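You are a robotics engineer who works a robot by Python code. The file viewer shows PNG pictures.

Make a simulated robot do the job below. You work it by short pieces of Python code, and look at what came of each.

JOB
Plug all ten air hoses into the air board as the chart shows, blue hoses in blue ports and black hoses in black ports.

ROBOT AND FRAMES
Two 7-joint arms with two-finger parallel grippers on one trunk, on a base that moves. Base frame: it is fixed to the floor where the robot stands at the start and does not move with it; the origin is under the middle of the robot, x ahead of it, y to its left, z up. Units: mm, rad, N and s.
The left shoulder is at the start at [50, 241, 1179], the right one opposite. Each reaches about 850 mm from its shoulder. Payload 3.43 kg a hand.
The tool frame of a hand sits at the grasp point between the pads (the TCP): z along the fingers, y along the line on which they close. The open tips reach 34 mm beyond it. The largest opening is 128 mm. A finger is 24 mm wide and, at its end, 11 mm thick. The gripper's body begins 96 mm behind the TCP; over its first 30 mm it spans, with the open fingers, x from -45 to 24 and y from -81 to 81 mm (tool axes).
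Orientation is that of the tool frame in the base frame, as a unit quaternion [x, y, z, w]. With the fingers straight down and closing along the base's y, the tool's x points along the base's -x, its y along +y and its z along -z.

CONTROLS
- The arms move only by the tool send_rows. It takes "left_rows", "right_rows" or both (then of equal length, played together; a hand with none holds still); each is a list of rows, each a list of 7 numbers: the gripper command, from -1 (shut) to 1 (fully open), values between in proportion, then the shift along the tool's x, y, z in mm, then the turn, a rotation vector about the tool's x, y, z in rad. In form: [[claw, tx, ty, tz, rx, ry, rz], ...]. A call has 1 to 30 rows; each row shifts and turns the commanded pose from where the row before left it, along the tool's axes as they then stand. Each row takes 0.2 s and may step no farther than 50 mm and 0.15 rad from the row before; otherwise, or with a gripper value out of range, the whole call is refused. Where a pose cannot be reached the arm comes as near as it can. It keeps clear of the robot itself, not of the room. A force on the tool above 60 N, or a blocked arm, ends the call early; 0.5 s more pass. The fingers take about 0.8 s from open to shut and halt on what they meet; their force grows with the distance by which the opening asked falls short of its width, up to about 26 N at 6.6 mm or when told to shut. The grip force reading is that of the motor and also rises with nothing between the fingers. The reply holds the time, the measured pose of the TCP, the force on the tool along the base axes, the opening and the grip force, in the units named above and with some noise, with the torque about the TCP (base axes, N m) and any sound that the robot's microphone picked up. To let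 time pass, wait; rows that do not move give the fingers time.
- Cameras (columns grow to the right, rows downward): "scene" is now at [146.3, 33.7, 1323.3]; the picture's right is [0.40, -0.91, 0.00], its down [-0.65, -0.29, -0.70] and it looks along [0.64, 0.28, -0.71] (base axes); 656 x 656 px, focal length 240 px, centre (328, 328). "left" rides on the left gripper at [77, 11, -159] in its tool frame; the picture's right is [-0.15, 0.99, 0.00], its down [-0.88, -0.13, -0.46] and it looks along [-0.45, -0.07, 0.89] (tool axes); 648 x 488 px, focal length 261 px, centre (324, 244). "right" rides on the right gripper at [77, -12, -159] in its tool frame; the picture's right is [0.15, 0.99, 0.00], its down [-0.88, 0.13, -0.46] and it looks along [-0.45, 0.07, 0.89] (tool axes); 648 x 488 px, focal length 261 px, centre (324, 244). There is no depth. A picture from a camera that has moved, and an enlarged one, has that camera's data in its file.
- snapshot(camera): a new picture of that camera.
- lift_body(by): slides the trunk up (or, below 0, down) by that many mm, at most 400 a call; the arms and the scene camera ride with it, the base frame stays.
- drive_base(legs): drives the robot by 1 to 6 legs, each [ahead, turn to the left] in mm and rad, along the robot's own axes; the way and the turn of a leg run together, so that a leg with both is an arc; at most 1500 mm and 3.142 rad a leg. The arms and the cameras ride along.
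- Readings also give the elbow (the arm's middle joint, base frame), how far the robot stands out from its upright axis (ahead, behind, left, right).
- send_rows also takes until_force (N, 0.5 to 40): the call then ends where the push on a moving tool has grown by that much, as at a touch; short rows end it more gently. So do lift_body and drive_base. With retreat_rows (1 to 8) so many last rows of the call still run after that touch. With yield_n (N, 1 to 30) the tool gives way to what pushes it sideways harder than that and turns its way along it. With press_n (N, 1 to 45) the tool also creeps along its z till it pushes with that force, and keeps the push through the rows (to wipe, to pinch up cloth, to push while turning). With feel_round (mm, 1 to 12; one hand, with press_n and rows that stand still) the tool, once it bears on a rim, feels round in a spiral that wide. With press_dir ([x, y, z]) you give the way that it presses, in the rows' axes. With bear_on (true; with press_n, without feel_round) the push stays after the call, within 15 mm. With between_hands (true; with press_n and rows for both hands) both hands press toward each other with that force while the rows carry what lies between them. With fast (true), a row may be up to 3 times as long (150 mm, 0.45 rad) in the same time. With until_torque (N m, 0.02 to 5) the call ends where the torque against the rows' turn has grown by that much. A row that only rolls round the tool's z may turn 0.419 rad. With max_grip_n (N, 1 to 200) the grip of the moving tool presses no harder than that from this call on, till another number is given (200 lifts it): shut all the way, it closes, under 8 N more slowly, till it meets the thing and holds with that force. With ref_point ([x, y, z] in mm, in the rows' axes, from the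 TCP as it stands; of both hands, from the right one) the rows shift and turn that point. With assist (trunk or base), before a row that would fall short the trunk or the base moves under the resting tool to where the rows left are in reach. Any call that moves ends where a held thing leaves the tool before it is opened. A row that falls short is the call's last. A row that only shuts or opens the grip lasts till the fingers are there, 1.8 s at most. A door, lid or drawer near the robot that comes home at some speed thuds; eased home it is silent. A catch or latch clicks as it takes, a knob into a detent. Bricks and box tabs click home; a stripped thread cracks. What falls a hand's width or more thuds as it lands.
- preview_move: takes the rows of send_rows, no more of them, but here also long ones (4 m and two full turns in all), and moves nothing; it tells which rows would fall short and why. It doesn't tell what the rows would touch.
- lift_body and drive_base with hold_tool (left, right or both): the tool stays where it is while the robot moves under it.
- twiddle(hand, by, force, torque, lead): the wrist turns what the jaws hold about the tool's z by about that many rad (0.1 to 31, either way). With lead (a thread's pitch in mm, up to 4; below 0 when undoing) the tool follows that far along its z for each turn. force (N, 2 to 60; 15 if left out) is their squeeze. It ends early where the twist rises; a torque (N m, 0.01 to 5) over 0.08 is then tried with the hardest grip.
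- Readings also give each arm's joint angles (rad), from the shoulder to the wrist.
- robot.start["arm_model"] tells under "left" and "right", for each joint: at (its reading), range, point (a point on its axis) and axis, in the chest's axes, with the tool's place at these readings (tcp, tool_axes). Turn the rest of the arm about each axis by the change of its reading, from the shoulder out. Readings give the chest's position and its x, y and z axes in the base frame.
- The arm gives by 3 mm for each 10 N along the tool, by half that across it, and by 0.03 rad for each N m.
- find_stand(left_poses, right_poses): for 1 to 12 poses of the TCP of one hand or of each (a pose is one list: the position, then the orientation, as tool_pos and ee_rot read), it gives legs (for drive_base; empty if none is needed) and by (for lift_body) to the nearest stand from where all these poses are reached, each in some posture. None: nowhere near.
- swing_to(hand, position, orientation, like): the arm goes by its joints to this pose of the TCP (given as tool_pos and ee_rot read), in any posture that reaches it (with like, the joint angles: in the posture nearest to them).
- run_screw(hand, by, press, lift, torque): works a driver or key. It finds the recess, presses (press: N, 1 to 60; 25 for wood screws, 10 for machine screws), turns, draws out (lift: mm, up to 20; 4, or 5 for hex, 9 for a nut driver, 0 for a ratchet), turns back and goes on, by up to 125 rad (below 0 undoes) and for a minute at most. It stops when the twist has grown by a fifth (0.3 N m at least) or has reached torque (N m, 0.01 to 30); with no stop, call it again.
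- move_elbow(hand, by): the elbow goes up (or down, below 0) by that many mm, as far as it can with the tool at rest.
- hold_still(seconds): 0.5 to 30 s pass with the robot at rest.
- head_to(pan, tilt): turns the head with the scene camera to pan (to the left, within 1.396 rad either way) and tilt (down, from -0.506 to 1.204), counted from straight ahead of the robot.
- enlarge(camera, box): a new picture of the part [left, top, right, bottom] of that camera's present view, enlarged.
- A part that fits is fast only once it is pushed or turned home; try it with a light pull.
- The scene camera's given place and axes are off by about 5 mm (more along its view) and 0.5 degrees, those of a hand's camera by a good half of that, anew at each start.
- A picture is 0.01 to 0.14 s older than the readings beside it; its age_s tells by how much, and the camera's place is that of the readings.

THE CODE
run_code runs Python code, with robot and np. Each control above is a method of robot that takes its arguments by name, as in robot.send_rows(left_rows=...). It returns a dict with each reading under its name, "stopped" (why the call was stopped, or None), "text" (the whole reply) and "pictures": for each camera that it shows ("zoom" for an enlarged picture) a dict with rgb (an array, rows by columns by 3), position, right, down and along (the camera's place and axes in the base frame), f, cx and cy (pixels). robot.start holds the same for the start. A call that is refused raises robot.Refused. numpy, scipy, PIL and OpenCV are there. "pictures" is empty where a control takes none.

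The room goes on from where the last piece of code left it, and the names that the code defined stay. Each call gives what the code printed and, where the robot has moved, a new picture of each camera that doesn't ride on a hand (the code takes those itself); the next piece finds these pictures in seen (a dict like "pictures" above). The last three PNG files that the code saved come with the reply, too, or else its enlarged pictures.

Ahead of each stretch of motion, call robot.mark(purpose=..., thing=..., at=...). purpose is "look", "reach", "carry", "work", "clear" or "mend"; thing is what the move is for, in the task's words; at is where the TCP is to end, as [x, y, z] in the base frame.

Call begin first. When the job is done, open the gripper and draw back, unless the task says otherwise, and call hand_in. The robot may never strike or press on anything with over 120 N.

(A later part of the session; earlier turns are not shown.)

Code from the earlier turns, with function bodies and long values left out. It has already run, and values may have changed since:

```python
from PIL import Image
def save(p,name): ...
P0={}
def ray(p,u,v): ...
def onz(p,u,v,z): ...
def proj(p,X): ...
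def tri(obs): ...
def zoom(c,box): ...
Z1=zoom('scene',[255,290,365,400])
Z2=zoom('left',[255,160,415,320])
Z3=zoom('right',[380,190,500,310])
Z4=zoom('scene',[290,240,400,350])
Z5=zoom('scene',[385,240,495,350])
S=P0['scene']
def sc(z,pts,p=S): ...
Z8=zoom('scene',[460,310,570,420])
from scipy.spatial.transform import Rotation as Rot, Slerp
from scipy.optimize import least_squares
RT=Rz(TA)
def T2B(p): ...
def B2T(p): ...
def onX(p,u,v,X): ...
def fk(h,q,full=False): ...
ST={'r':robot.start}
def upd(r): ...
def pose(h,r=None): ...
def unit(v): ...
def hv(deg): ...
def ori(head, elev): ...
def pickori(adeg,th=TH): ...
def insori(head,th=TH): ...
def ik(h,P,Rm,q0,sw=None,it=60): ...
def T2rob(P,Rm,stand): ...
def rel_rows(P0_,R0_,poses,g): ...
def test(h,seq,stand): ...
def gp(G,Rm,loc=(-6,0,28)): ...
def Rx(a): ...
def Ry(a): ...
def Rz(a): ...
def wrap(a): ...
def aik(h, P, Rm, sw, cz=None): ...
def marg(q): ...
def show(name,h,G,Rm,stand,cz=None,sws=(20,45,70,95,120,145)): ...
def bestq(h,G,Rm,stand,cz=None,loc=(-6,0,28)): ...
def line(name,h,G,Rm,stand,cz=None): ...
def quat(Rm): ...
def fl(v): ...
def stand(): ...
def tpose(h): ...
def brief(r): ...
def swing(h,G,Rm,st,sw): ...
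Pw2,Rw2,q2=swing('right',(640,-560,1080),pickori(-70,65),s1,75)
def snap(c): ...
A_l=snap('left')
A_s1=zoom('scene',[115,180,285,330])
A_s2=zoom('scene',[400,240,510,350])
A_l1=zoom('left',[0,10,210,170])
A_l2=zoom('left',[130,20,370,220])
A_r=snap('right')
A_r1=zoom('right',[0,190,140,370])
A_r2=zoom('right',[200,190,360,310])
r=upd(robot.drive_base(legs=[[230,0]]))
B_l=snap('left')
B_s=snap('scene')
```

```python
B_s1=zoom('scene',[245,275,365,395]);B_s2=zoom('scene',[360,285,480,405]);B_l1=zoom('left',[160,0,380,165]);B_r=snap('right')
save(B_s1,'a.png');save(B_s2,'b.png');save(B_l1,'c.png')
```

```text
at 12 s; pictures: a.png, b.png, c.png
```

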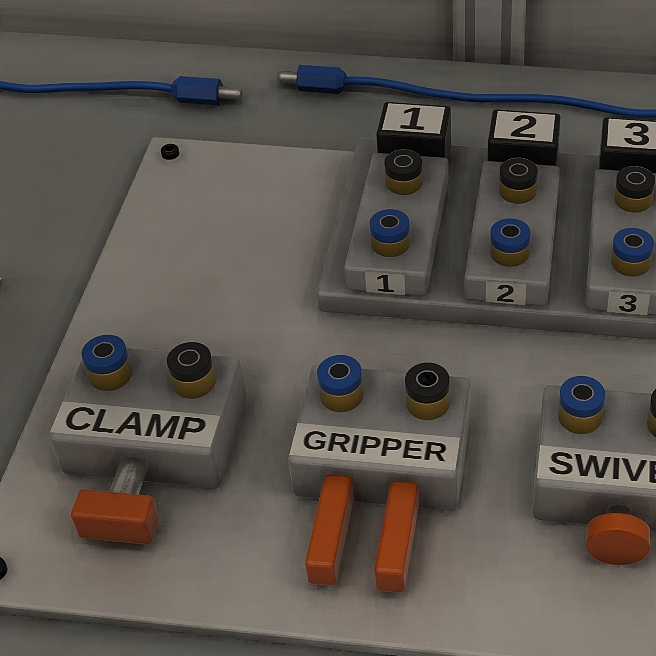

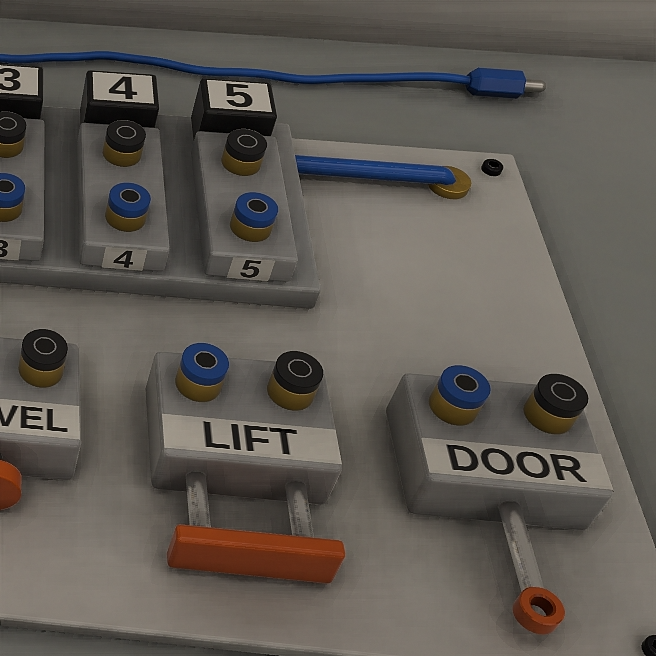

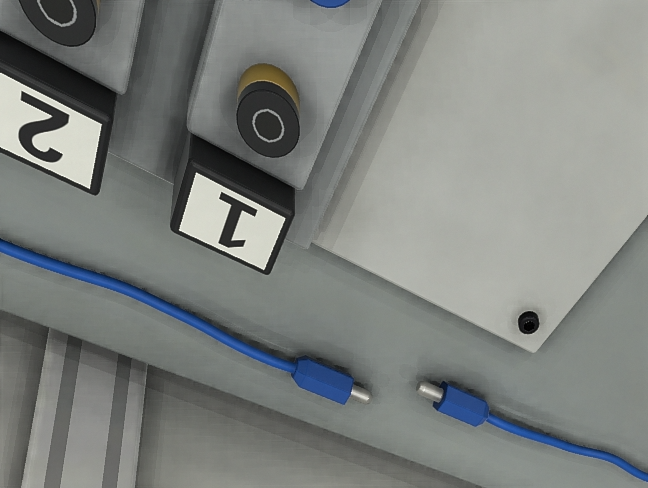

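```python
from scipy.ndimage import map_coordinates
from scipy.optimize import minimize
import cv2
def ringfit(p,u,v,z=905,srch=4):
    g=p['rgb'][...,:2].astype(float).mean(2)
    X=onz(p,u,v,z);t=np.linspace(0,2*np.pi,48,endpoint=False);c=np.stack([np.cos(t),np.sin(t),0*t],1)
    c0=proj(p,X)
    def score(x):
        s=0
        for dr,w in ((0,1),(-.9,-.5),(.9,-.5)):
            e=proj(p,X+c*(x[2]+dr))-c0+x[:2]-.5
            s+=w*map_coordinates(g,[e[:,1],e[:,0]],order=1,mode='nearest').mean()
        return -s
    b=min(((score(np.array([u+a,v+b,rr])),u+a,v+b,rr) for a in np.arange(-srch,srch+.1,1) for b in np.arange(-srch,srch+.1,1) for rr in (4.2,4.7,5.2)))
    o=minimize(score,b[1:],method='Nelder-Mead',options=dict(xatol=.02,fatol=.01,initial_simplex=np.array(b[1:])+np.vstack([np.zeros(3),np.diag([.7,.7,.2])])))
    return o.x,-o.fun
OBS=[]
def addo(cam,p,d,ring=True):
    for k,(u,v) in d.items():
        if ring:
            x,s=ringfit(p,u,v);u,v=x[:2]
            print(k,x,round(s),end='; ')
        OBS.append((cam,p,k,u,v,.5 if ring else 1.5))
    if ring:print()
addo('scene',Z4,dict(Cb=(111,272),Ck=(186,277),Gb=(318,287),Gk=(394,292),Sb=(530,301),Sk=(608,307),V1b=(344,184),V1k=(349,141),V2b=(451,189),V2k=(452,146),V3b=(561,196),V3k=(557,153)))
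addo('scene',Z5,dict(Lb=(180,316),Lk=(260,322),Dk=(486,338),V4b=(104,203),V4k=(96,158),V5b=(217,210),V5k=(204,164)))
addo('scene',A_s2,dict(Db=(314,332),Dk=(397,338),Lb=(91,316),Lk=(171,322)))
addo('scene',B_s1,dict(Cb=(103,350),Ck=(189,357),Gb=(339,371),Gk=(427,379),Sb=(582,392),V1b=(389,221),V1k=(403,161),V2b=(510,231),V2k=(518,170),V3b=(633,241),V3k=(635,179)))
addo('scene',B_s2,dict(Sk=(44,346),Lb=(205,360),Lk=(299,368),Db=(465,383),Dk=(563,391),V4b=(129,196),V4k=(125,132),V5b=(257,206),V5k=(246,141)))
addo('left',A_l1,dict(Sb=(47,45),Gk=(360,174),Gb=(503,231),V3b=(59,292),V3k=(96,383),V2b=(282,358),V2k=(294,432),V1b=(462,411),V1k=(458,476)))
addo('left',A_l2,dict(Ck=(277,226),Cb=(353,257),Gb=(115,160)))
addo('left',B_l1,dict(V1k=(268,125)))
addo('right',A_r1,dict(Dk=(208,102),Db=(172,168),Lk=(113,280),Lb=(78,346),Sk=(19,459)))
addo('scene',Z1,dict(k1L=(353,522),k5R=(288,512),k4R=(239,437),b2R=(315,370),k2L=(367,372),b1L=(385,268),b3R=(225,231),scrFL=(236,147)),False)
addo('left',Z2,dict(k1L=(177,97),k5R=(218,78),k4R=(283,108),b2R=(273,178),k2L=(243,197),b1L=(285,271),b3R=(404,244),scrFL=(440,306)),False)
addo('right',Z3,dict(k1L=(287,121),k5R=(337,117),k4R=(383,164)),False)
addo('scene',Z8,dict(k1R=(572,549),k2R=(454,376)),False)
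addo('right',A_r2,dict(k1R=(402,230),k2R=(236,157)),False)
addo('scene',Z4,dict(rlR=(179,107),rrL=(211,93)),False)
addo('scene',B_s1,dict(rlR=(242,94),rrL=(278,77)),False)
addo('left',A_l2,dict(rlR=(247,429),rrL=(216,435),scrFL=(484,77)),False)
addo('left',B_l1,dict(rlR=(419,387),rrL=(369,397)),False)
addo('scene',A_s2,dict(rrR=(377,142)),False);addo('scene',B_s2,dict(rrR=(544,87)),False)
CAL={c:np.zeros(6) for c in ('scene','left','right')}
def cal(p,c,x=None):
    x=CAL[c] if x is None else x
    M=np.stack([p['right'],p['down'],p['along']],1);U,_,V=np.linalg.svd(M);M=U@V
    M2=M@Rot.from_rotvec(x[3:]).as_matrix()
    q=dict(p);q.update(position=np.array(p['position'])+M@x[:3],right=M2[:,0],down=M2[:,1],along=M2[:,2]);return q
FIX=[]  # (cam,pic,world point,u,v,sigma)
def bundle(verbose=True):
    global PT
    names=sorted({o[2] for o in OBS});cams=list(CAL)
    X0=np.array([onz(*[(o[1],o[3],o[4]) for o in OBS if o[2]==n][0],900) for n in names])
    pics={}
    for o in OBS+FIX: pics.setdefault((o[0],tuple(np.round(o[1]['position'],1))),len(pics))
    def res(x):
        C={c:x[6*i:6*i+6] for i,c in enumerate(cams)};D=x[18:18+6*len(pics)].reshape(-1,6);X=x[18+6*len(pics):].reshape(-1,3);out=[];cache={}
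        for c,p,k,u,v,s in OBS+FIX:
            if id(p) not in cache: cache[id(p)]=cal(p,c,C[c]+D[pics[(c,tuple(np.round(p['position'],1)))]])
            out.append((proj(cache[id(p)],X[names.index(k)] if isinstance(k,str) else k)-[u,v])/s)
        pr=[C['scene']/np.r_[4,4,7,[.007]*3],C['left']/np.r_[2.5,2.5,4,[.004]*3],C['right']/np.r_[2.5,2.5,4,[.004]*3],(D/np.r_[[.3]*3,[.0007]*3]).ravel()]
        for grp in ([n for n in names if n[0]=='V'],[n for n in names if n[0] in 'CGSLD'],[n for n in names if n[-1] in 'LR' and n[0]!='s']):
            zz=np.array([X[names.index(n),2] for n in grp]);pr.append((zz-zz.mean())/(.2 if len(grp)==10 else .7))
        return np.concatenate(out+pr)
    x0=np.r_[np.concatenate([CAL[c] for c in cams]),np.zeros(6*len(pics)),X0.ravel()]
    o=least_squares(res,x0,x_scale='jac',loss='soft_l1',f_scale=2,max_nfev=30)
    for i,c in enumerate(cams):CAL[c]=o.x[6*i:6*i+6];print(c,CAL[c][:3],np.degrees(CAL[c][3:]))
    PT={n:B2T(x) for n,x in zip(names,o.x[18+6*len(pics):].reshape(-1,3))}
    rr=res(o.x)[:2*len(OBS+FIX)].reshape(-1,2);print('rms',np.sqrt((rr**2).mean()),[(ob[0],ob[2],e.round(1)) for ob,e in zip(OBS+FIX,rr) if np.abs(e).max()>2.5])
    if verbose:
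        for n in names:print(n,PT[n])
bundle()
```

```text
Cb [111.11 272.54   4.29] 64; Ck [186.04 277.77   4.29] 70; Gb [317.81 286.72   4.31] 61; Gk [394.59 292.03   4.35] 74; Sb [529.88 301.3    4.29] 66; Sk [608.82 306.56   4.29] 78; V1b [344.34 182.75   4.31] 57; V1k [349.33 139.27   4.31] 61; V2b [452.14 189.37   4.3 ] 55; V2k [453.1  145.36   4.32] 64; V3b [561.42 196.19   4.31] 58; V3k [558.14 151.46   4.31] 66; 
Lb [181.23 316.01   4.35] 71; Lk [262.2  321.49   4.29] 77; Dk [488.29 336.88   4.33] 84; V4b [105.58 203.     4.32] 62; V4k [ 97.94 157.53   4.29] 65; V5b [217.98 209.97   4.33] 63; V5k [205.74 163.96   4.37] 60; 
Db [315.82 330.83   4.32] 68; Dk [399.09 336.22   4.3 ] 76; Lb [ 91.94 315.51   4.31] 63; Lk [173.03 320.98   4.33] 85; 
Cb [103.49 350.03   4.29] 61; Ck [188.66 357.69   4.28] 76; Gb [339.27 370.96   4.3 ] 73; Gk [427.26 378.71   4.29] 92; Sb [582.7  392.45   4.33] 75; V1b [389.5  221.64   4.3 ] 61; V1k [403.22 160.99   4.3 ] 71; V2b [510.6  231.21   4.3 ] 61; V2k [518.75 169.55   4.3 ] 65; V3b [633.64 240.83   4.3 ] 64; V3k [635.87 178.08   4.28] 73; 
Sk [ 44.99 345.71   4.31] 86; Lb [205.75 359.95   4.31] 74; Lk [299.89 368.21   4.3 ] 86; Db [466.14 382.92   4.32] 66; Dk [563.65 391.46   4.31] 76; V4b [130.1  195.93   4.32] 68; V4k [126.41 132.17   4.31] 76; V5b [257.47 205.88   4.32] 68; V5k [247.45 141.14   4.29] 78; 
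Sb [48.62 47.5   4.27] 101; Gk [361.08 174.62   4.28] 118; Gb [503.17 232.17   4.26] 107; V3b [ 59.14 293.2    4.26] 97; V3k [ 96.68 383.79   4.29] 109; V2b [281.48 358.83   4.27] 94; V2k [293.55 434.35   4.23] 106; V1b [462.46 412.19   4.24] 97; V1k [456.81 476.32   4.27] 105; 
Ck [277.39 226.86   4.26] 102; Cb [354.02 258.12   4.26] 83; Gb [116.56 161.4    4.27] 93; 
V1k [268.4  126.03   4.28] 107; 
Dk [205.95 102.48   4.23] 87; Db [171.69 167.86   4.27] 75; Lk [112.37 281.3    4.27] 88; Lb [ 78.38 346.45   4.26] 75; Sk [ 19.21 459.34   4.24] 73; 
scene [-0.08  0.65 -4.46] [-0.08 -0.09  0.29]
left [-2.39  2.23  6.73] [-0.3   0.01 -0.07]
right [-12.16   6.42  -7.41] [0.05 0.59 0.96]
rms 0.702180301185183 [('left', 'scrFL', array([3.3, 2.3])), ('scene', 'k1R', array([ 2.5, -0.1]))]
Cb [729.4  116.84 901.05]
Ck [729.1   78.72 901.05]
Db [ 726.64 -299.93  901.17]
Dk [ 726.32 -338.03  901.27]
Gb [728.73  12.5  901.07]
Gk [728.57 -25.55 901.07]
Lb [ 727.8  -195.85  901.04]
Lk [ 727.39 -233.88  901.12]
Sb [728.22 -91.7  901.09]
Sk [ 728.67 -129.78  900.89]
V1b [824.49   5.11 901.16]
V1k [869.03   4.99 901.4 ]
V2b [824.1  -53.11 901.17]
V2k [869.48 -53.33 901.14]
V3b [ 823.76 -111.25  901.16]
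V3k [ 869.2  -111.55  901.15]
V4b [ 823.42 -169.43  901.19]
V4k [ 868.97 -169.82  901.19]
V5b [ 823.07 -227.68  901.19]
V5k [ 868.61 -228.06  901.19]
b1L [569.1   62.1  861.77]
b2R [508.76  82.96 861.81]
b3R [583.82 137.59 861.69]
k1L [438.61  55.59 861.51]
k1R [ 436.39 -451.76  861.99]
k2L [510.97  61.36 861.64]
k2R [ 508.42 -446.73  860.51]
k4R [471.84 107.21 861.84]
k5R [439.94  81.32 861.65]
rlR [967.61 116.25 860.98]
rrL [985.54  97.49 861.22]
rrR [ 978.78 -410.38  861.54]
scrFL [639.49 143.94 862.23]
at 12 s; pictures: none, as the robot has not moved
```

```python
F_l=zoom('left',[215,140,445,300]);F_r=zoom('right',[205,140,435,300])
from PIL import ImageDraw
def draw(p,pts,name,k=2,lines=()):
    im=Image.fromarray(p['rgb']).resize((p['rgb'].shape[1]*k,p['rgb'].shape[0]*k),Image.BICUBIC);d=ImageDraw.Draw(im)
    for X in pts:
        u,v=proj(p,X)*k;d.line([u-5,v,u+5,v],fill=(255,0,0));d.line([u,v-5,u,v+5],fill=(255,0,0))
    for Ln in lines:
        d.line([tuple(x) for x in proj(p,np.array(Ln))*k],fill=(0,255,0))
    im.save(name)
for h,p,n in (('left',F_l,'a.png'),('right',F_r,'b.png')):
    P,Rm=pose(h)
    draw(p,[P+Rm@np.array([x,s*64,z]) for x in (12,-12) for s in (-1,1) for z in (34,0)],n)
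```

```text
at 12 s; pictures: a.png, b.png
```

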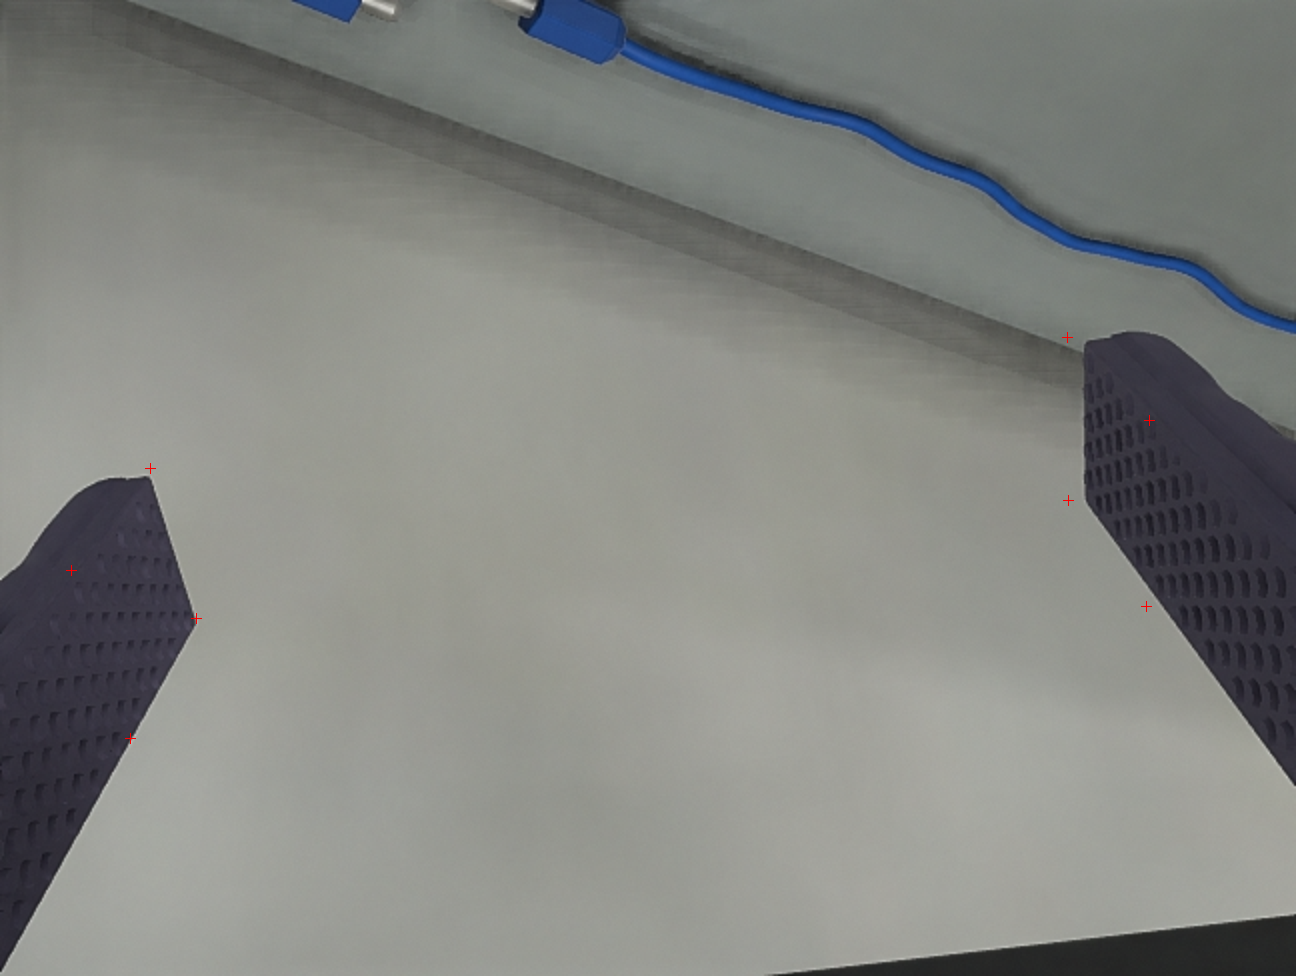

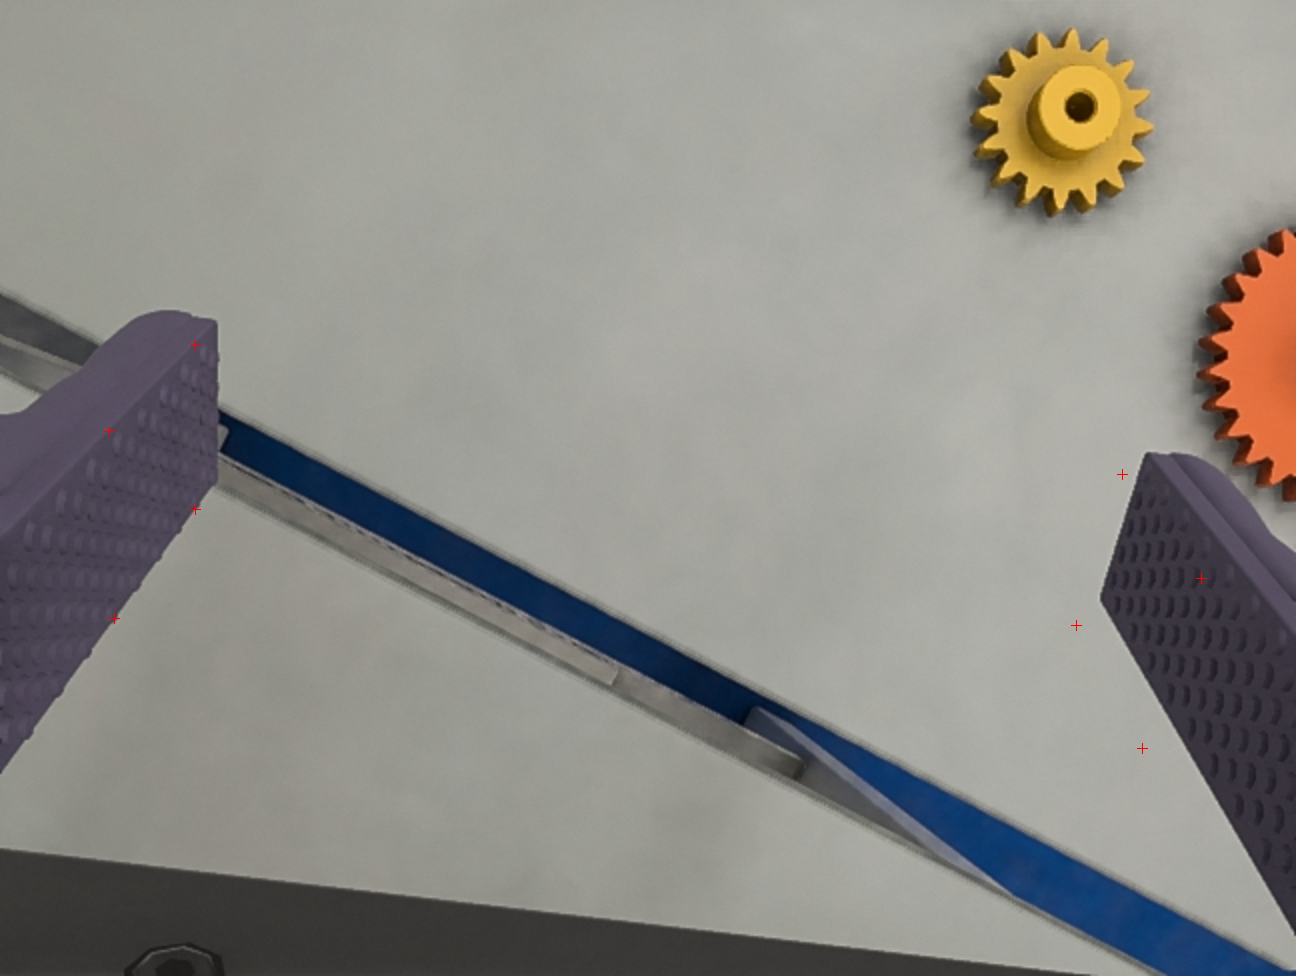

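```python
for h,p,d in (('left',F_l,{(1,-1):(149,477),(-1,-1):(196,623),(1,1):(1085,343),(-1,1):(1085,497)}),('right',F_r,{(1,-1):(217,320),(-1,-1):(217,484),(1,1):(1148,452),(-1,1):(1100,598)})):
    P,Rm=pose(h)
    print(h,'cam in tool',Rm.T@(p['position']-P),Rm.T@p['along'])
    for (a,s),(u,v) in d.items(): FIX.append((h,p,P+Rm@np.array([11.6*a,64.3*s,34]),u/2,v/2,1.0))
bundle()
```

```text
left cam in tool [  76.24   10.87 -160.42] [-0.45 -0.06  0.89]
right cam in tool [  76.84   -9.23 -158.04] [-0.45  0.07  0.89]
scene [ 0.09  3.96 -7.57] [-0.35 -0.17  0.39]
left [-0.17 -1.69  2.88] [-0.2  -0.04  0.18]
right [-3.75  3.41 -0.47] [-0.08  0.08  0.21]
rms 0.3611637689815914 []
Cb [722.68 116.58 898.9 ]
Ck [722.29  78.45 898.91]
Db [ 719.45 -299.99  898.87]
Dk [ 719.18 -338.04  898.88]
Gb [721.77  12.26 898.92]
Gk [721.51 -25.75 898.91]
Lb [ 720.25 -195.86  898.92]
Lk [ 719.98 -233.9   898.91]
Sb [721.01 -91.78 898.89]
Sk [ 720.82 -129.77  898.93]
V1b [817.39   4.76 898.59]
V1k [862.21   4.55 898.64]
V2b [816.83 -53.39 898.6 ]
V2k [861.89 -53.64 898.56]
V3b [ 816.32 -111.43  898.57]
V3k [ 861.44 -111.71  898.55]
V4b [ 815.91 -169.54  898.59]
V4k [ 861.09 -169.88  898.59]
V5b [ 815.43 -227.67  898.59]
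V5k [ 860.59 -227.98  898.59]
b1L [567.44  62.89 854.93]
b2R [506.49  84.16 854.96]
b3R [582.69 139.44 854.76]
k1L [435.6   56.62 854.79]
k1R [ 431.88 -454.68  855.3 ]
k2L [508.63  62.25 854.81]
k2R [ 504.14 -449.74  854.48]
k4R [469.18 108.71 854.85]
k5R [437.01  82.57 854.79]
rlR [964.33 117.05 854.66]
rrL [982.38  98.07 854.82]
rrR [ 975.16 -412.47  854.88]
scrFL [634.2  144.45 859.1 ]
at 12 s; pictures: none, as the robot has not moved
```

```python
r=robot.snapshot(camera='right');print(r.keys());print(r['text'])
print(B_r['position'],F_r['position'],r['pictures']['right']['position'],B_l['position'],F_l['position'],B_s['position'],seen['scene']['position'] if 'scene' in seen else None)
for h,p,rr in (('left',P0['left'],robot.start),('right',P0['right'],robot.start)):
    P,Rm=pose(h,rr);print(h,Rm.T@(p['position']-P),(Rm.T@np.stack([p['right'],p['down'],p['along']],1)).round(4).tolist())
print(open('now.json').read()[:1500])
```

```text
dict_keys(['stopped', 'text', 'taken', 'pictures'])
taken
[ 784.6 -338.3 1283.2] [ 784.6 -338.3 1283.2] [ 784.6 -338.3 1283.2] [ 695.8  169.7 1170.4] [ 695.8  169.7 1170.4] [ 379.1   33.2 1322.8] [ 379.1   33.2 1322.8]
left [  77.16   10.45 -158.35] [[-0.1494, -0.8804, -0.45], [0.9888, -0.1327, -0.0688], [0.0009, -0.4552, 0.8903]]
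right [  78.28  -10.8  -157.96] [[0.1492, -0.8794, -0.4521], [0.9888, 0.1328, 0.068], [0.0001, -0.4571, 0.8894]]
{"scene": "pics/044_scene"}
at 12 s; pictures: none, as the robot has not moved
```

```python
MNT={}
for h,s in (('left',1),('right',-1)):
    rt=np.array([-s*np.sin(.15),np.cos(.15),0]);sp=np.sqrt(1-.8897**2);al=np.array([-sp*np.cos(.15),-s*sp*np.sin(.15),.8897])
    MNT[h]=(np.array([77,s*11.5,-159.]),np.stack([rt,np.cross(al,rt),al],1))
def campose(h,p):
    M=np.stack([p['right'],p['down'],p['along']],1);U,_,V=np.linalg.svd(M);Rm=U@V@MNT[h][1].T
    return np.array(p['position'])-Rm@MNT[h][0],Rm
def tool(h):
    P,Rm=campose(h,snap(h));return B2T(P),RT.T@Rm
FIX.clear()
for h,p,d in (('left',F_l,{(1,-1):(149,477),(-1,-1):(196,623),(1,1):(1085,343),(-1,1):(1085,497)}),('right',F_r,{(1,-1):(217,320),(-1,-1):(217,484),(1,1):(1148,452),(-1,1):(1100,598)})):
    P,Rm=campose(h,p)
    for (a,s),(u,v) in d.items(): FIX.append((h,p,P+Rm@np.array([11.6*a,64.3*s,34]),u/2,v/2,1.0))
bundle()
def oz(c,p,u,v,z): return B2T(onz(cal(p,c),u,v,z))
za=PT['k1R'][2]
print('plug: tip,face,hex end,cone end',[oz('right',A_r2,u,v,za) for u,v in ((402,229),(388,258),(361,311),(356,321))])
print('vertices',oz('right',A_r2,371,250,za),oz('right',A_r2,404,266,za),'stem',oz('right',A_r2,387,241,za),oz('right',A_r2,400,248,za))
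print('table back edge',[oz('left',B_l1,u,v,za-8.5) for u,v in ((10,315),(250,400),(470,483))],oz('scene',B_s2,650,55,za-8.5))
print('post', [B2T(tri([(cal(B_l,'left'),*a),(cal(B_s,'scene'),*b)])[0]) for a,b in (((176,113),(341,285)),((211,124),(328,284)))])
print('chart top',tri([(cal(B_l,'left'),565,248),(cal(B_s,'scene'),201,242),(cal(S,'scene'),265,199)]),B2T(tri([(cal(B_l,'left'),565,248),(cal(B_s,'scene'),201,242),(cal(S,'scene'),265,199)])[0]))
print('chart plate',oz('left',B_l,428,65,za-6))
```

```text
scene [ 0.09  1.2  -6.39] [-0.15 -0.18  0.33]
left [-1.09 -1.44  4.51] [-0.35 -0.04 -0.14]
right [-2.1   3.74 -2.93] [ 0.06 -0.03  0.75]
rms 5.15110441254767 [('scene', 'V1k', array([-1. ,  3.9])), ('scene', 'V1k', array([-1.9,  6.9])), ('left', 'V1k', array([ 0. , -7.8])), ('left', 'V1k', array([-3.1, 25.7])), ('right', 'Dk', array([-5.2, -0.5])), ('right', 'Db', array([-2.5, -0.2])), ('right', 'Sk', array([ 3. , -0.1])), ('left', 'scrFL', array([11.3,  6.1])), ('right', 'k1R', array([-0.3, 42.8])), ('right', 'k2R', array([-0.7, 46.7])), ('scene', 'rlR', array([ 4.8, -6.6])), ('scene', 'rrL', array([ 4.3, -5.4])), ('left', 'rlR', array([-4.7,  2.3])), ('left', 'rrL', array([-3.3,  2.1])), ('left', 'scrFL', array([ 1.5, -3.3])), ('left', 'rlR', array([ 7.3, -1.7])), ('left', 'rrL', array([ 7.8, -1.1])), ('scene', 'rrR', array([ 0.2, -4.7])), ('scene', 'rrR', array([-0.5,  2.6])), ('left', array([ 746.13,  344.19, 1063.94]), array([ 4.4, -1.8])), ('left', array([ 755.86,  359.13, 1078.78]), array([4.2, 2. ])), ('right', array([ 840.9 , -324.86, 1080.81]), array([2.2, 2.9]))]
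Cb [729.89 118.17 900.1 ]
Ck [729.54  79.83 900.1 ]
Db [ 726.8  -300.56  900.06]
Dk [ 726.63 -338.75  900.13]
Gb [729.03  13.31 900.1 ]
Gk [728.85 -24.9  900.1 ]
Lb [ 727.89 -195.9   900.14]
Lk [ 727.52 -234.14  900.12]
Sb [728.45 -91.27 900.08]
Sk [ 728.65 -129.44  900.16]
V1b [825.75   5.93 899.97]
V1k [867.46   5.69 900.82]
V2b [825.25 -52.61 900.  ]
V2k [870.97 -52.83 899.97]
V3b [ 824.8  -111.03  899.99]
V3k [ 870.56 -111.34  900.  ]
V4b [ 824.32 -169.43  900.02]
V4k [ 870.08 -169.8   900.01]
V5b [ 823.88 -227.91  900.02]
V5k [ 869.62 -228.28  900.01]
b1L [550.22  59.99 881.76]
b2R [492.62  80.05 881.65]
b3R [564.2 132.3 881.8]
k1L [425.53  53.69 881.04]
k1R [ 423.49 -433.18  880.73]
k2L [494.81  59.33 881.36]
k2R [ 491.54 -427.83  880.58]
k4R [457.37 102.98 881.45]
k5R [426.88  78.21 881.18]
rlR [943.66 109.43 880.2 ]
rrL [960.18  91.94 880.47]
rrR [ 948.85 -394.87  881.57]
scrFL [635.94 143.11 865.89]
plug: tip,face,hex end,cone end [array([ 431.43, -457.27,  880.73]), array([ 431.19, -444.91,  880.73]), array([ 431.25, -422.05,  880.73]), array([ 431.22, -417.75,  880.73])]
vertices [ 438.37 -444.74  880.73] [ 424.34 -444.9   880.73] stem [ 434.47 -450.57  880.73] [ 428.82 -450.4   880.73]
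table back edge [array([1000.38,  -57.63,  872.23]), array([998.88,  41.58, 872.23]), array([1000.6 ,  168.41,  872.23])] [ 996.51 -467.68  872.23]
post [array([1002.  ,  -45.28,  873.45]), array([988.24,  -5.65, 884.44])]
chart top (array([ 672.97,  432.65, 1117.42]), [7.5, 5.3, 9.7]) [ 770.44  215.64 1117.42]
chart plate [800.03 188.39 874.73]
at 12 s; pictures: none, as the robot has not moved
```

```python
def bundle(verbose=True):
    global PT
    names=sorted({o[2] for o in OBS});cams=list(CAL);ix={n:i for i,n in enumerate(names)}
    X0=np.array([onz(*[(o[1],o[3],o[4]) for o in OBS if o[2]==n][0],899 if n[0] in 'VCGSLD' else 856) for n in names])
    pics={};grpd={}
    for o in OBS+FIX:
        k=pics.setdefault((o[0],tuple(np.round(o[1]['position'],1))),len(pics));grpd.setdefault(id(o[1]),[o[0],o[1],k,[]])[3].append(o)
    order=[o for g in grpd.values() for o in g[3]]
    G=[[ix[n] for n in names if n[0]=='V'],[ix[n] for n in names if n[0] in 'CGSLD'],[ix[n] for n in names if n[-1] in 'LR' and n[0]!='s']]
    def res(x):
        C={c:x[6*i:6*i+6] for i,c in enumerate(cams)};D=x[18:18+6*len(pics)].reshape(-1,6);X=x[18+6*len(pics):].reshape(-1,3);out=[]
        for c,p,k,obs in grpd.values():
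            W=np.array([X[ix[o[2]]] if isinstance(o[2],str) else o[2] for o in obs]);m=np.array([o[3:] for o in obs],float)
            out.append(((proj(cal(p,c,C[c]+D[k]),W)-m[:,:2])/m[:,2:]).ravel())
        pr=[C['scene']/np.r_[4,4,7,[.007]*3],C['left']/np.r_[2.5,2.5,4,[.004]*3],C['right']/np.r_[2.5,2.5,4,[.004]*3],(D/np.r_[[.3]*3,[.0007]*3]).ravel()]
        for g,s in zip(G,(.1,.1,.7)): pr.append((X[g,2]-X[g,2].mean())/s)
        return np.concatenate(out+pr)
    x0=np.r_[np.zeros(18+6*len(pics)),X0.ravel()]
    o=least_squares(res,x0,method='lm',x_scale='jac')
    for i,c in enumerate(cams):CAL[c]=o.x[6*i:6*i+6];print(c,CAL[c][:3],np.degrees(CAL[c][3:]))
    PT={n:B2T(x) for n,x in zip(names,o.x[18+6*len(pics):].reshape(-1,3))}
    rr=res(o.x)[:2*len(order)].reshape(-1,2);print('cost',o.cost,'rms',np.sqrt((rr**2).mean()),[(ob[0],ob[2],e.round(1)) for ob,e in zip(order,rr) if np.abs(e).max()>2])
    print('pic dev',np.abs(o.x[18:18+6*len(pics)].reshape(-1,6)*[1,1,1,1e3,1e3,1e3]).max(0))
    if verbose:
        print('; '.join('%s %s'%(n,PT[n].round(1)) for n in names))
bundle()
za=PT['k1R'][2]
print('plug: tip,face,hex end,cone end',[oz('right',A_r2,u,v,za) for u,v in ((402,229),(388,258),(361,311),(356,321))])
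print('vertices',oz('right',A_r2,371,250,za),oz('right',A_r2,404,266,za),'stem',oz('right',A_r2,387,241,za),oz('right',A_r2,400,248,za))
print('table back edge',[oz('left',B_l1,u,v,za-7) for u,v in ((10,315),(250,400),(470,483))],oz('scene',B_s2,650,55,za-7))
print('post', [B2T(tri([(cal(B_l,'left'),*a),(cal(B_s,'scene'),*b)])[0]) for a,b in (((176,113),(341,285)),((211,124),(328,284)))])
print('chart top',B2T(tri([(cal(B_l,'left'),565,248),(cal(B_s,'scene'),201,242),(cal(S,'scene'),265,199)])[0]))
print('chart plate',oz('left',B_l,428,65,za-6))
```

```text
scene [ 0.75  4.14 -9.4 ] [-0.35 -0.19  0.41]
left [ 0.62 -0.45  1.84] [-0.06 -0.15  0.15]
right [-1.29  3.01  0.42] [-0.08 -0.09  0.22]
cost 26.75571042004141 rms 0.3720454747112505 []
pic dev [0.56 0.18 0.18 0.44 0.73 0.67]
Cb [721.9 116.2 899.8]; Ck [721.5  78.  899.8]; Db [ 718.4 -300.7  899.8]; Dk [ 718.1 -338.8  899.8]; Gb [721.   11.8 899.8]; Gk [720.7 -26.3 899.8]; Lb [ 719.3 -196.6  899.8]; Lk [ 719.  -234.6  899.8]; Sb [720.2 -92.4 899.8]; Sk [ 720.  -130.4  899.8]; V1b [816.4   4.2 899.6]; V1k [861.3   4.  899.6]; V2b [815.9 -54.  899.6]; V2k [860.9 -54.2 899.6]; V3b [ 815.4 -112.1  899.6]; V3k [ 860.5 -112.4  899.6]; V4b [ 814.9 -170.2  899.6]; V4k [ 860.1 -170.5  899.6]; V5b [ 814.4 -228.3  899.6]; V5k [ 859.5 -228.6  899.6]; b1L [566.9  62.5 855.4]; b2R [505.9  83.8 855.5]; b3R [582.2 139.2 855.3]; k1L [435.   56.3 855.3]; k1R [ 431.  -455.5  855.9]; k2L [508.   61.9 855.3]; k2R [ 503.2 -450.5  855.1]; k4R [468.6 108.4 855.3]; k5R [436.4  82.3 855.3]; rlR [963.8 116.6 855.3]; rrL [981.8  97.6 855.4]; rrR [ 974.7 -413.4  855.4]; scrFL [633.3 144.1 860. ]
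plug: tip,face,hex end,cone end [array([ 430.68, -455.6 ,  855.91]), array([ 430.32, -442.58,  855.91]), array([ 430.16, -418.49,  855.91]), array([ 430.09, -413.96,  855.91])]
vertices [ 437.88 -442.34  855.91] [ 423.1  -442.64  855.91] stem [ 433.83 -448.52  855.91] [ 427.88 -448.39  855.91]
table back edge [array([1018.11,  -59.7 ,  848.91]), array([1016.88,   47.42,  848.91]), array([1019.21,  184.36,  848.91])] [1019.16 -486.7   848.91]
post [array([1007.44,  -46.06,  863.28]), array([994.07,  -5.28, 874.12])]
chart top [ 767.44  215.08 1116.67]
chart plate [803.6  209.1  849.91]
at 12 s; pictures: none, as the robot has not moved
```

```python
TZ=849.0
LOC=np.array([-8.,0,29.6])   # point of the plug's axis between the pads
GR={'left':128.,'right':128.}
def gcmd(op): return float(np.clip(op/64-1,-1,1))
def mkpath(h,wps,cur=None,rnd=2):
    # wps: list of (G,R,opening) in the table frame, G = place of LOC
    P,Rm=cur or tool(h)
    pts=[(P+Rm@LOC,Rm,GR[h])]+[(np.array(w[0],float),w[1] if w[1] is not None else None,w[2]) for w in wps]
    o=[]
    for G,Rr,op in pts: o.append((G,Rr if Rr is not None else o[-1][1],op if op is not None else o[-1][2]))
    def mix(a,b,t): return (a[0]+(b[0]-a[0])*t,a[1]@Rot.from_rotvec(Rot.from_matrix(a[1].T@b[1]).as_rotvec()*t).as_matrix(),a[2]+(b[2]-a[2])*t)
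    for _ in range(rnd):
        if len(o)<3:break
        n=[o[0]]
        for i in range(1,len(o)-1): n+=[mix(o[i],o[i-1],.22),mix(o[i],o[i+1],.22)]
        o=n+[o[-1]]
    return (P,Rm),o,mix
def mkrows(plans,v=40,w=.12,n=None,rnd=2):
    ps={h:mkpath(h,wps,rnd=rnd) for h,wps in plans.items()};cum={}
    for h,(c,o,mix) in ps.items():
        d=[max((np.linalg.norm(b[0]-a[0])+30*Rot.from_matrix(a[1].T@b[1]).magnitude())/v,Rot.from_matrix(a[1].T@b[1]).magnitude()/w,1e-3) for a,b in zip(o,o[1:])];cum[h]=np.r_[0,np.cumsum(d)]
    Lm=max(c[-1] for c in cum.values());N=n or int(np.ceil(Lm))+2
    sp=np.minimum(1,np.minimum((np.arange(N)+1)/2.5,(N-np.arange(N))/3.));s=np.cumsum(sp)/sp.sum()
    out={};ends={}
    for h,(c,o,mix) in ps.items():
        seq=[];gs=[]
        for si in s*cum[h][-1]:
            i=min(np.searchsorted(cum[h],si,side='right')-1,len(o)-2);G,Rm,op=mix(o[i],o[i+1],(si-cum[h][i])/(cum[h][i+1]-cum[h][i]))
            seq.append((G-Rm@LOC,Rm));gs.append(gcmd(op))
        out[h+'_rows']=rel_rows(*c,seq,gs);ends[h]=(seq[-1][0],o[-1][2])
    return out,ends
def go(plans,purpose,thing,v=40,w=.12,n=None,rnd=2,dry=False,force=False,quiet=False,**kw):
    rows,ends=mkrows(plans,v,w,n,rnd);N=len(next(iter(rows.values())))
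    k=int(np.ceil(N/30));step=int(np.ceil(N/k))
    pv=rows
    if N>30:
        pv={}
        for key,rs in rows.items():
            P=np.zeros(3);Rm=np.eye(3);seq=[]
            for r_ in rs: P=P+Rm@np.array(r_[1:4]);Rm=Rm@Rot.from_rotvec(r_[4:]).as_matrix();seq.append((P,Rm))
            idx=sorted(set(list(range(k-1,N,k))+[N-1]))[-30:];pv[key]=rel_rows(np.zeros(3),np.eye(3),[seq[i] for i in idx],[rs[i][0] for i in idx])
    t=robot.preview_move(**pv)['text']
    if dry or 'fall short' in t:
        print(N,'rows; preview:',t)
        if dry or not force: return None
    h0=list(plans)[0]
    robot.mark(purpose=purpose,thing=thing,at=fl(T2B(ends[h0][0])))
    for i in range(0,N,step):
        r=upd(robot.send_rows(**{key:rs[i:i+step] for key,rs in rows.items()},**kw))
        if r['stopped']:break
    for h in plans: GR[h]=ends[h][1]
    if not quiet: rep(r,plans)
    return r
def rep(r,hs=('left','right')):
    std={'stopped','text','time','pictures','trunk travel left (down, up)','robot x, y, heading','stands out','chest position','chest axes','head pan, tilt'}
    print('t',r.get('time'),'stop:',r.get('stopped'),{k:v for k,v in r.items() if k not in std and not k.startswith(('left_','right_'))})
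    for h in hs:
        P,Rm=tool(h);print(' ',h,'G',P+Rm@LOC,'F',B2T(r[h+'_force']).round(1),'op',r[h+'_opening'],'q',np.round(r[h+'_joint angles'],2),'E',B2T(r[h+'_elbow']).round())
Rg=ori(55,55)
r=go({'left':[((935,110,980),Rg,44),((960,138,900),Rg,40)]},'reach','blue hose behind the chart')
C_l=zoom('left',[230,130,430,280]);save(snap('left'),'a.png');save(C_l,'b.png')
```

```text
t 14.6 stop: None {"left joints allow a turn about the tool's z of": [4.887, -1.222]}
  left G [961.5  137.29 899.55] F [-0.9 -0.   0.7] op 39.9 q [ 1.65  0.52 -1.98  1.04  1.21 -1.43  1.86] E [ 649.  196. 1191.]
at 15 s; pictures: scene, a.png, b.png
```

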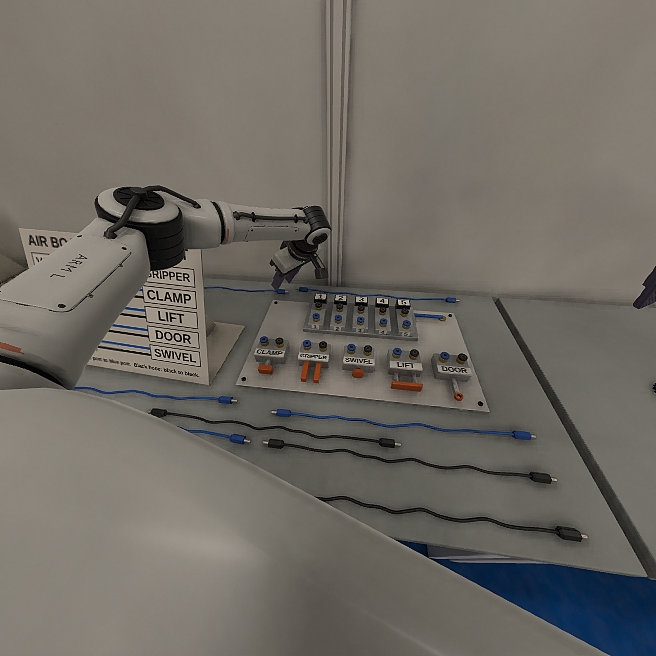

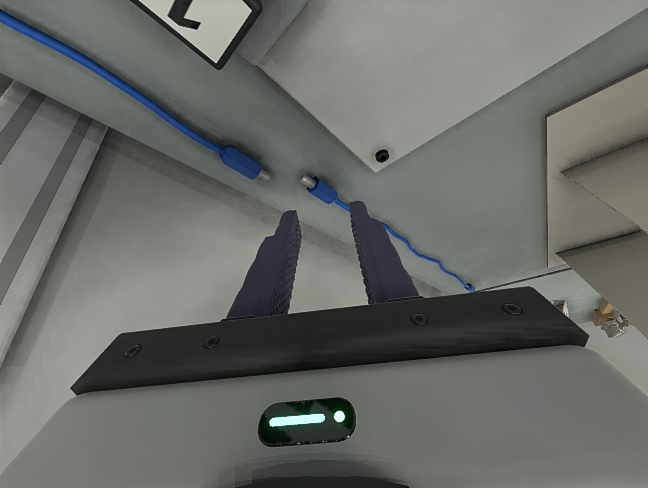

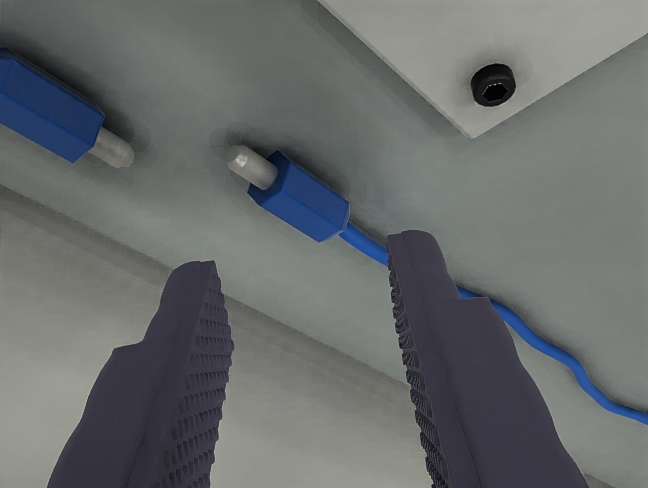

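```python
print([oz('left',C_l,u,v,855.4) for u,v in ((232,153),(266,177),(342,226))])
print(B2T(tri([(cal(C_l,'left'),232,153),(cal(B_l1,'left'),419,387),(cal(B_s1,'scene'),242,94)])[0]))
def lowcorner(Rm): return min((np.array([x,0,34.]) for x in (-11.6,11.6)),key=lambda c:(Rm@c)[2])
def Gfor(C,Rm): return np.array(C,float)-Rm@lowcorner(Rm)+Rm@LOC
C=np.array([964.5,141,TZ])
r=go({'left':[(Gfor(C+[0,0,10],Rg),Rg,40)]},'reach','blue hose behind the chart',v=25)
r=go({'left':[(Gfor(C+[0,0,-4],Rg),Rg,40)]},'reach','blue hose behind the chart',v=1.5,until_force=3)
P,Rm=tool('left');print('corner',P+Rm@lowcorner(Rm),Rm[:,1])
save(zoom('left',[230,130,430,280]),'b.png')
```

```text
[array([962.83, 115.37, 855.4 ]), array([963.38, 128.06, 855.4 ]), array([963.37, 159.04, 855.4 ])]
[963.31 116.28 855.22]
t 15.8 stop: None {"left joints allow a turn about the tool's z of": [4.712, -1.222]}
  left G [971.52 152.58 875.21] F [-0.2  0.3 -0.4] op 39.9 q [ 1.59  0.51 -1.97  0.95  1.19 -1.37  1.82] E [ 646.  194. 1175.]
t 18.4 stop: stopped in row 11 (left hand): the force on the tool changed by as much as was asked; the commanded pose now lies on the row's line, as far along as the tool got {"left joints allow a turn about the tool's z of": [4.712, -1.222], 'stopped in row 11 (left hand)': "the force on the tool changed by as much as was asked; the commanded pose now lies on the row's line, as far along as the tool got"}
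  left G [971.9  152.08 865.7 ] F [-0.5  0.8  0.7] op 39.9 q [ 1.57  0.5  -1.97  0.93  1.19 -1.36  1.82] E [ 648.  190. 1167.]
corner [964.09 140.97 850.89] [-0.82  0.57  0.  ]
at 18 s; pictures: scene, b.png
```

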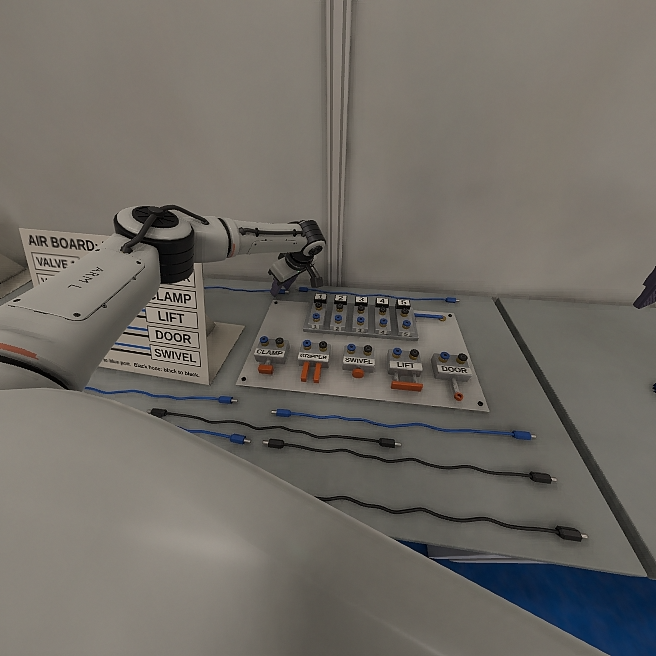

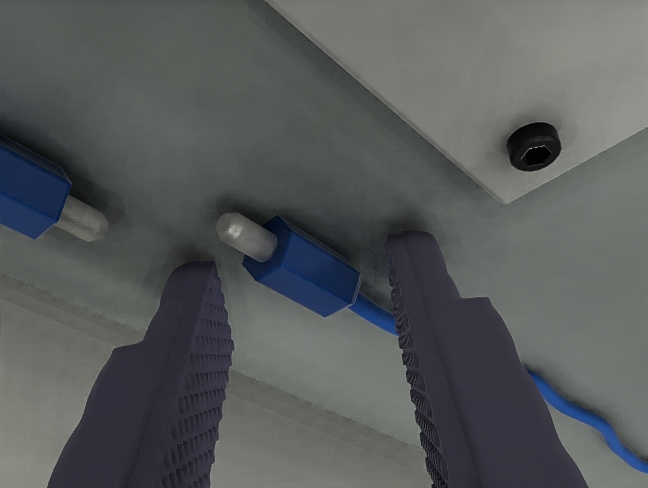

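```python
def grip(h,op,n=1,purpose=None,thing=None):
    if purpose: robot.mark(purpose=purpose,thing=thing,at=fl(pose(h)[0]))
    r=upd(robot.send_rows(**{h+'_rows':[[gcmd(op),0,0,0,0,0,0]]*n}));GR[h]=op;print(h,'opening',r[h+'_opening'],'grip',r[h+'_grip_force'],'F',B2T(r[h+'_force']).round(1),r['stopped']);return r
grip('left',0)
save(zoom('left',[230,130,430,280]),'a.png')
P,Rm=tool('left');G=P+Rm@LOC
if ST['r']['left_opening']>6:
    r=go({'left':[(G+[-3,-3,40],None,0),(G+[-30,-40,150],ori(50,50),0)]},'carry','blue hose behind the chart',v=30)
    save(snap('left'),'b.png');save(zoom('scene',[190,190,350,350]),'c.png')
```

```text
left opening 14.6 grip 26.5 F [ 0.2 -0.9 -0.3] None
t 21.4 stop: None {"left joints allow a turn about the tool's z of": [4.887, -1.222]}
  left G [ 939.84  111.76 1016.68] F [ 0.1  0.7 -0.1] op 14.6 q [ 1.86  0.56 -1.94  1.27  1.19 -1.63  1.84] E [ 639.  209. 1247.]
at 21 s; pictures: scene, a.png, b.png, c.png
```

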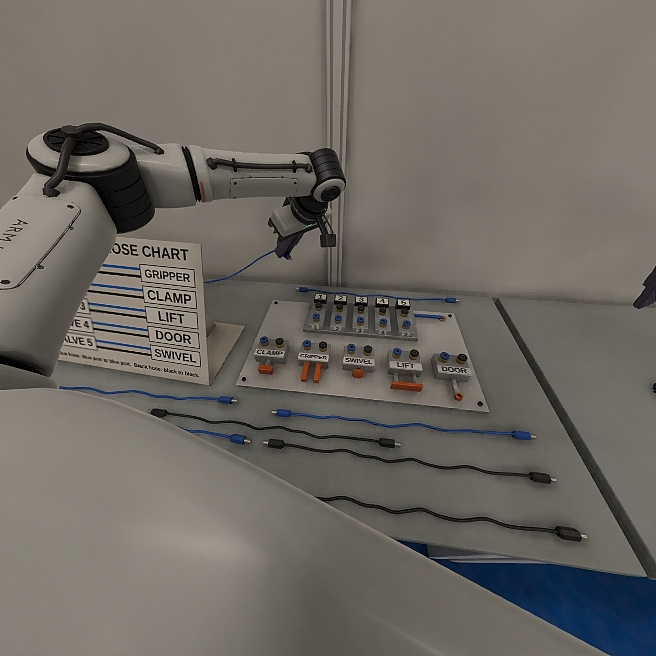

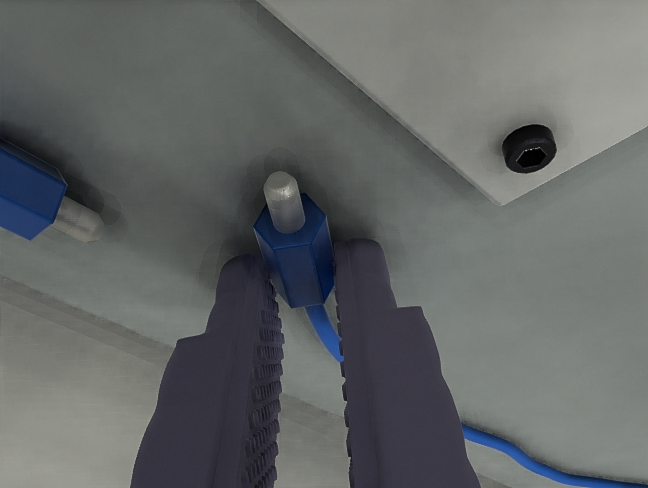

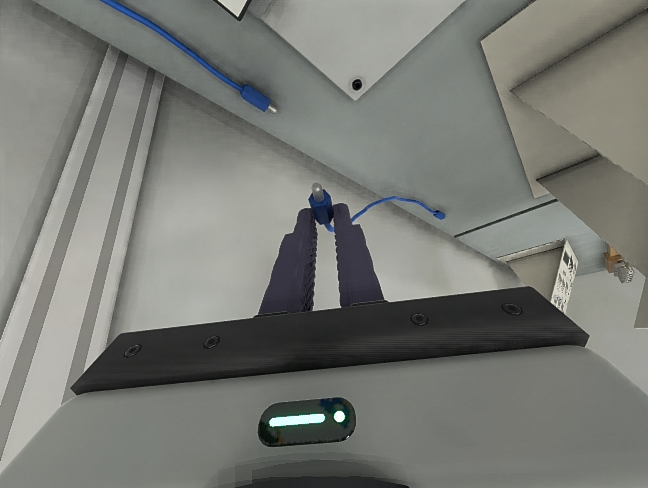

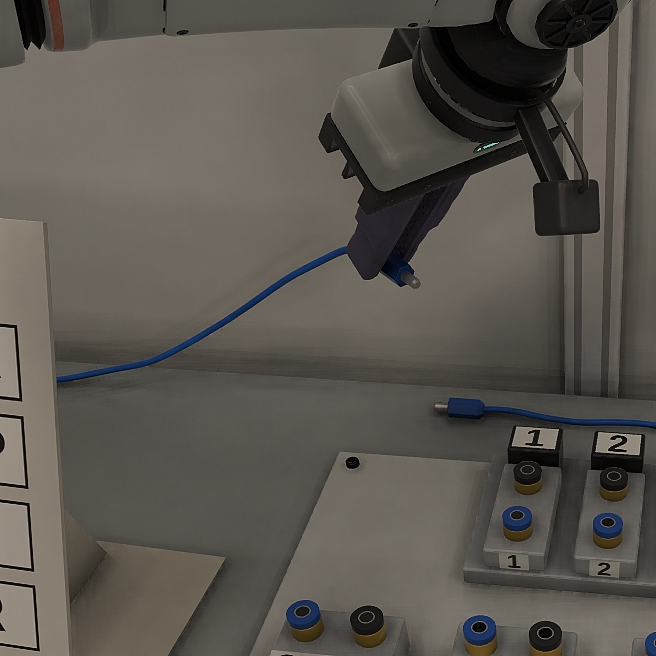

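```python
st=stand()
W=[((900,30,1180),ori(40,42),0),((850,0,1370),ori(15,28),0),((790,10,1460),ori(0,25),0),((700,10,1470),ori(-10,28),0)]
for w in W: line('w','left',w[0],w[1],st)
r=go({'left':W},'carry','blue hose behind the chart',v=30)
save(snap('left'),'b.png')
```

```text
w          m0.37 sw50 [ 2.31  0.31 -2.2   1.33  1.51 -1.63  1.77] E [ 585.  154. 1372.] W [ 747.  -99. 1352.]
w          m0.36 sw55 [ 2.61  0.45 -1.98  1.53  1.39 -1.61  1.4 ] E [ 522.  215. 1423.] W [ 622.  -61. 1489.]
w          m0.29 sw70 [ 2.68  0.61 -1.7   1.57  1.41 -1.66  1.09] E [ 504.  266. 1415.] W [ 548.   10. 1566.]
w          m0.21 sw75 [ 2.73  0.69 -1.48  1.67  1.58 -1.79  1.03] E [ 490.  292. 1410.] W [ 468.   51. 1589.]
t 26.5 stop: None {"left joints allow a turn about the tool's z of": [4.014, -1.92]}
  left G [ 699.7     9.77 1467.58] F [-0.  -0.1 -0.3] op 14.6 q [ 2.69  0.7  -1.43  1.68  1.56 -1.83  1.04] E [ 497.  291. 1407.]
at 27 s; pictures: scene, b.png
```

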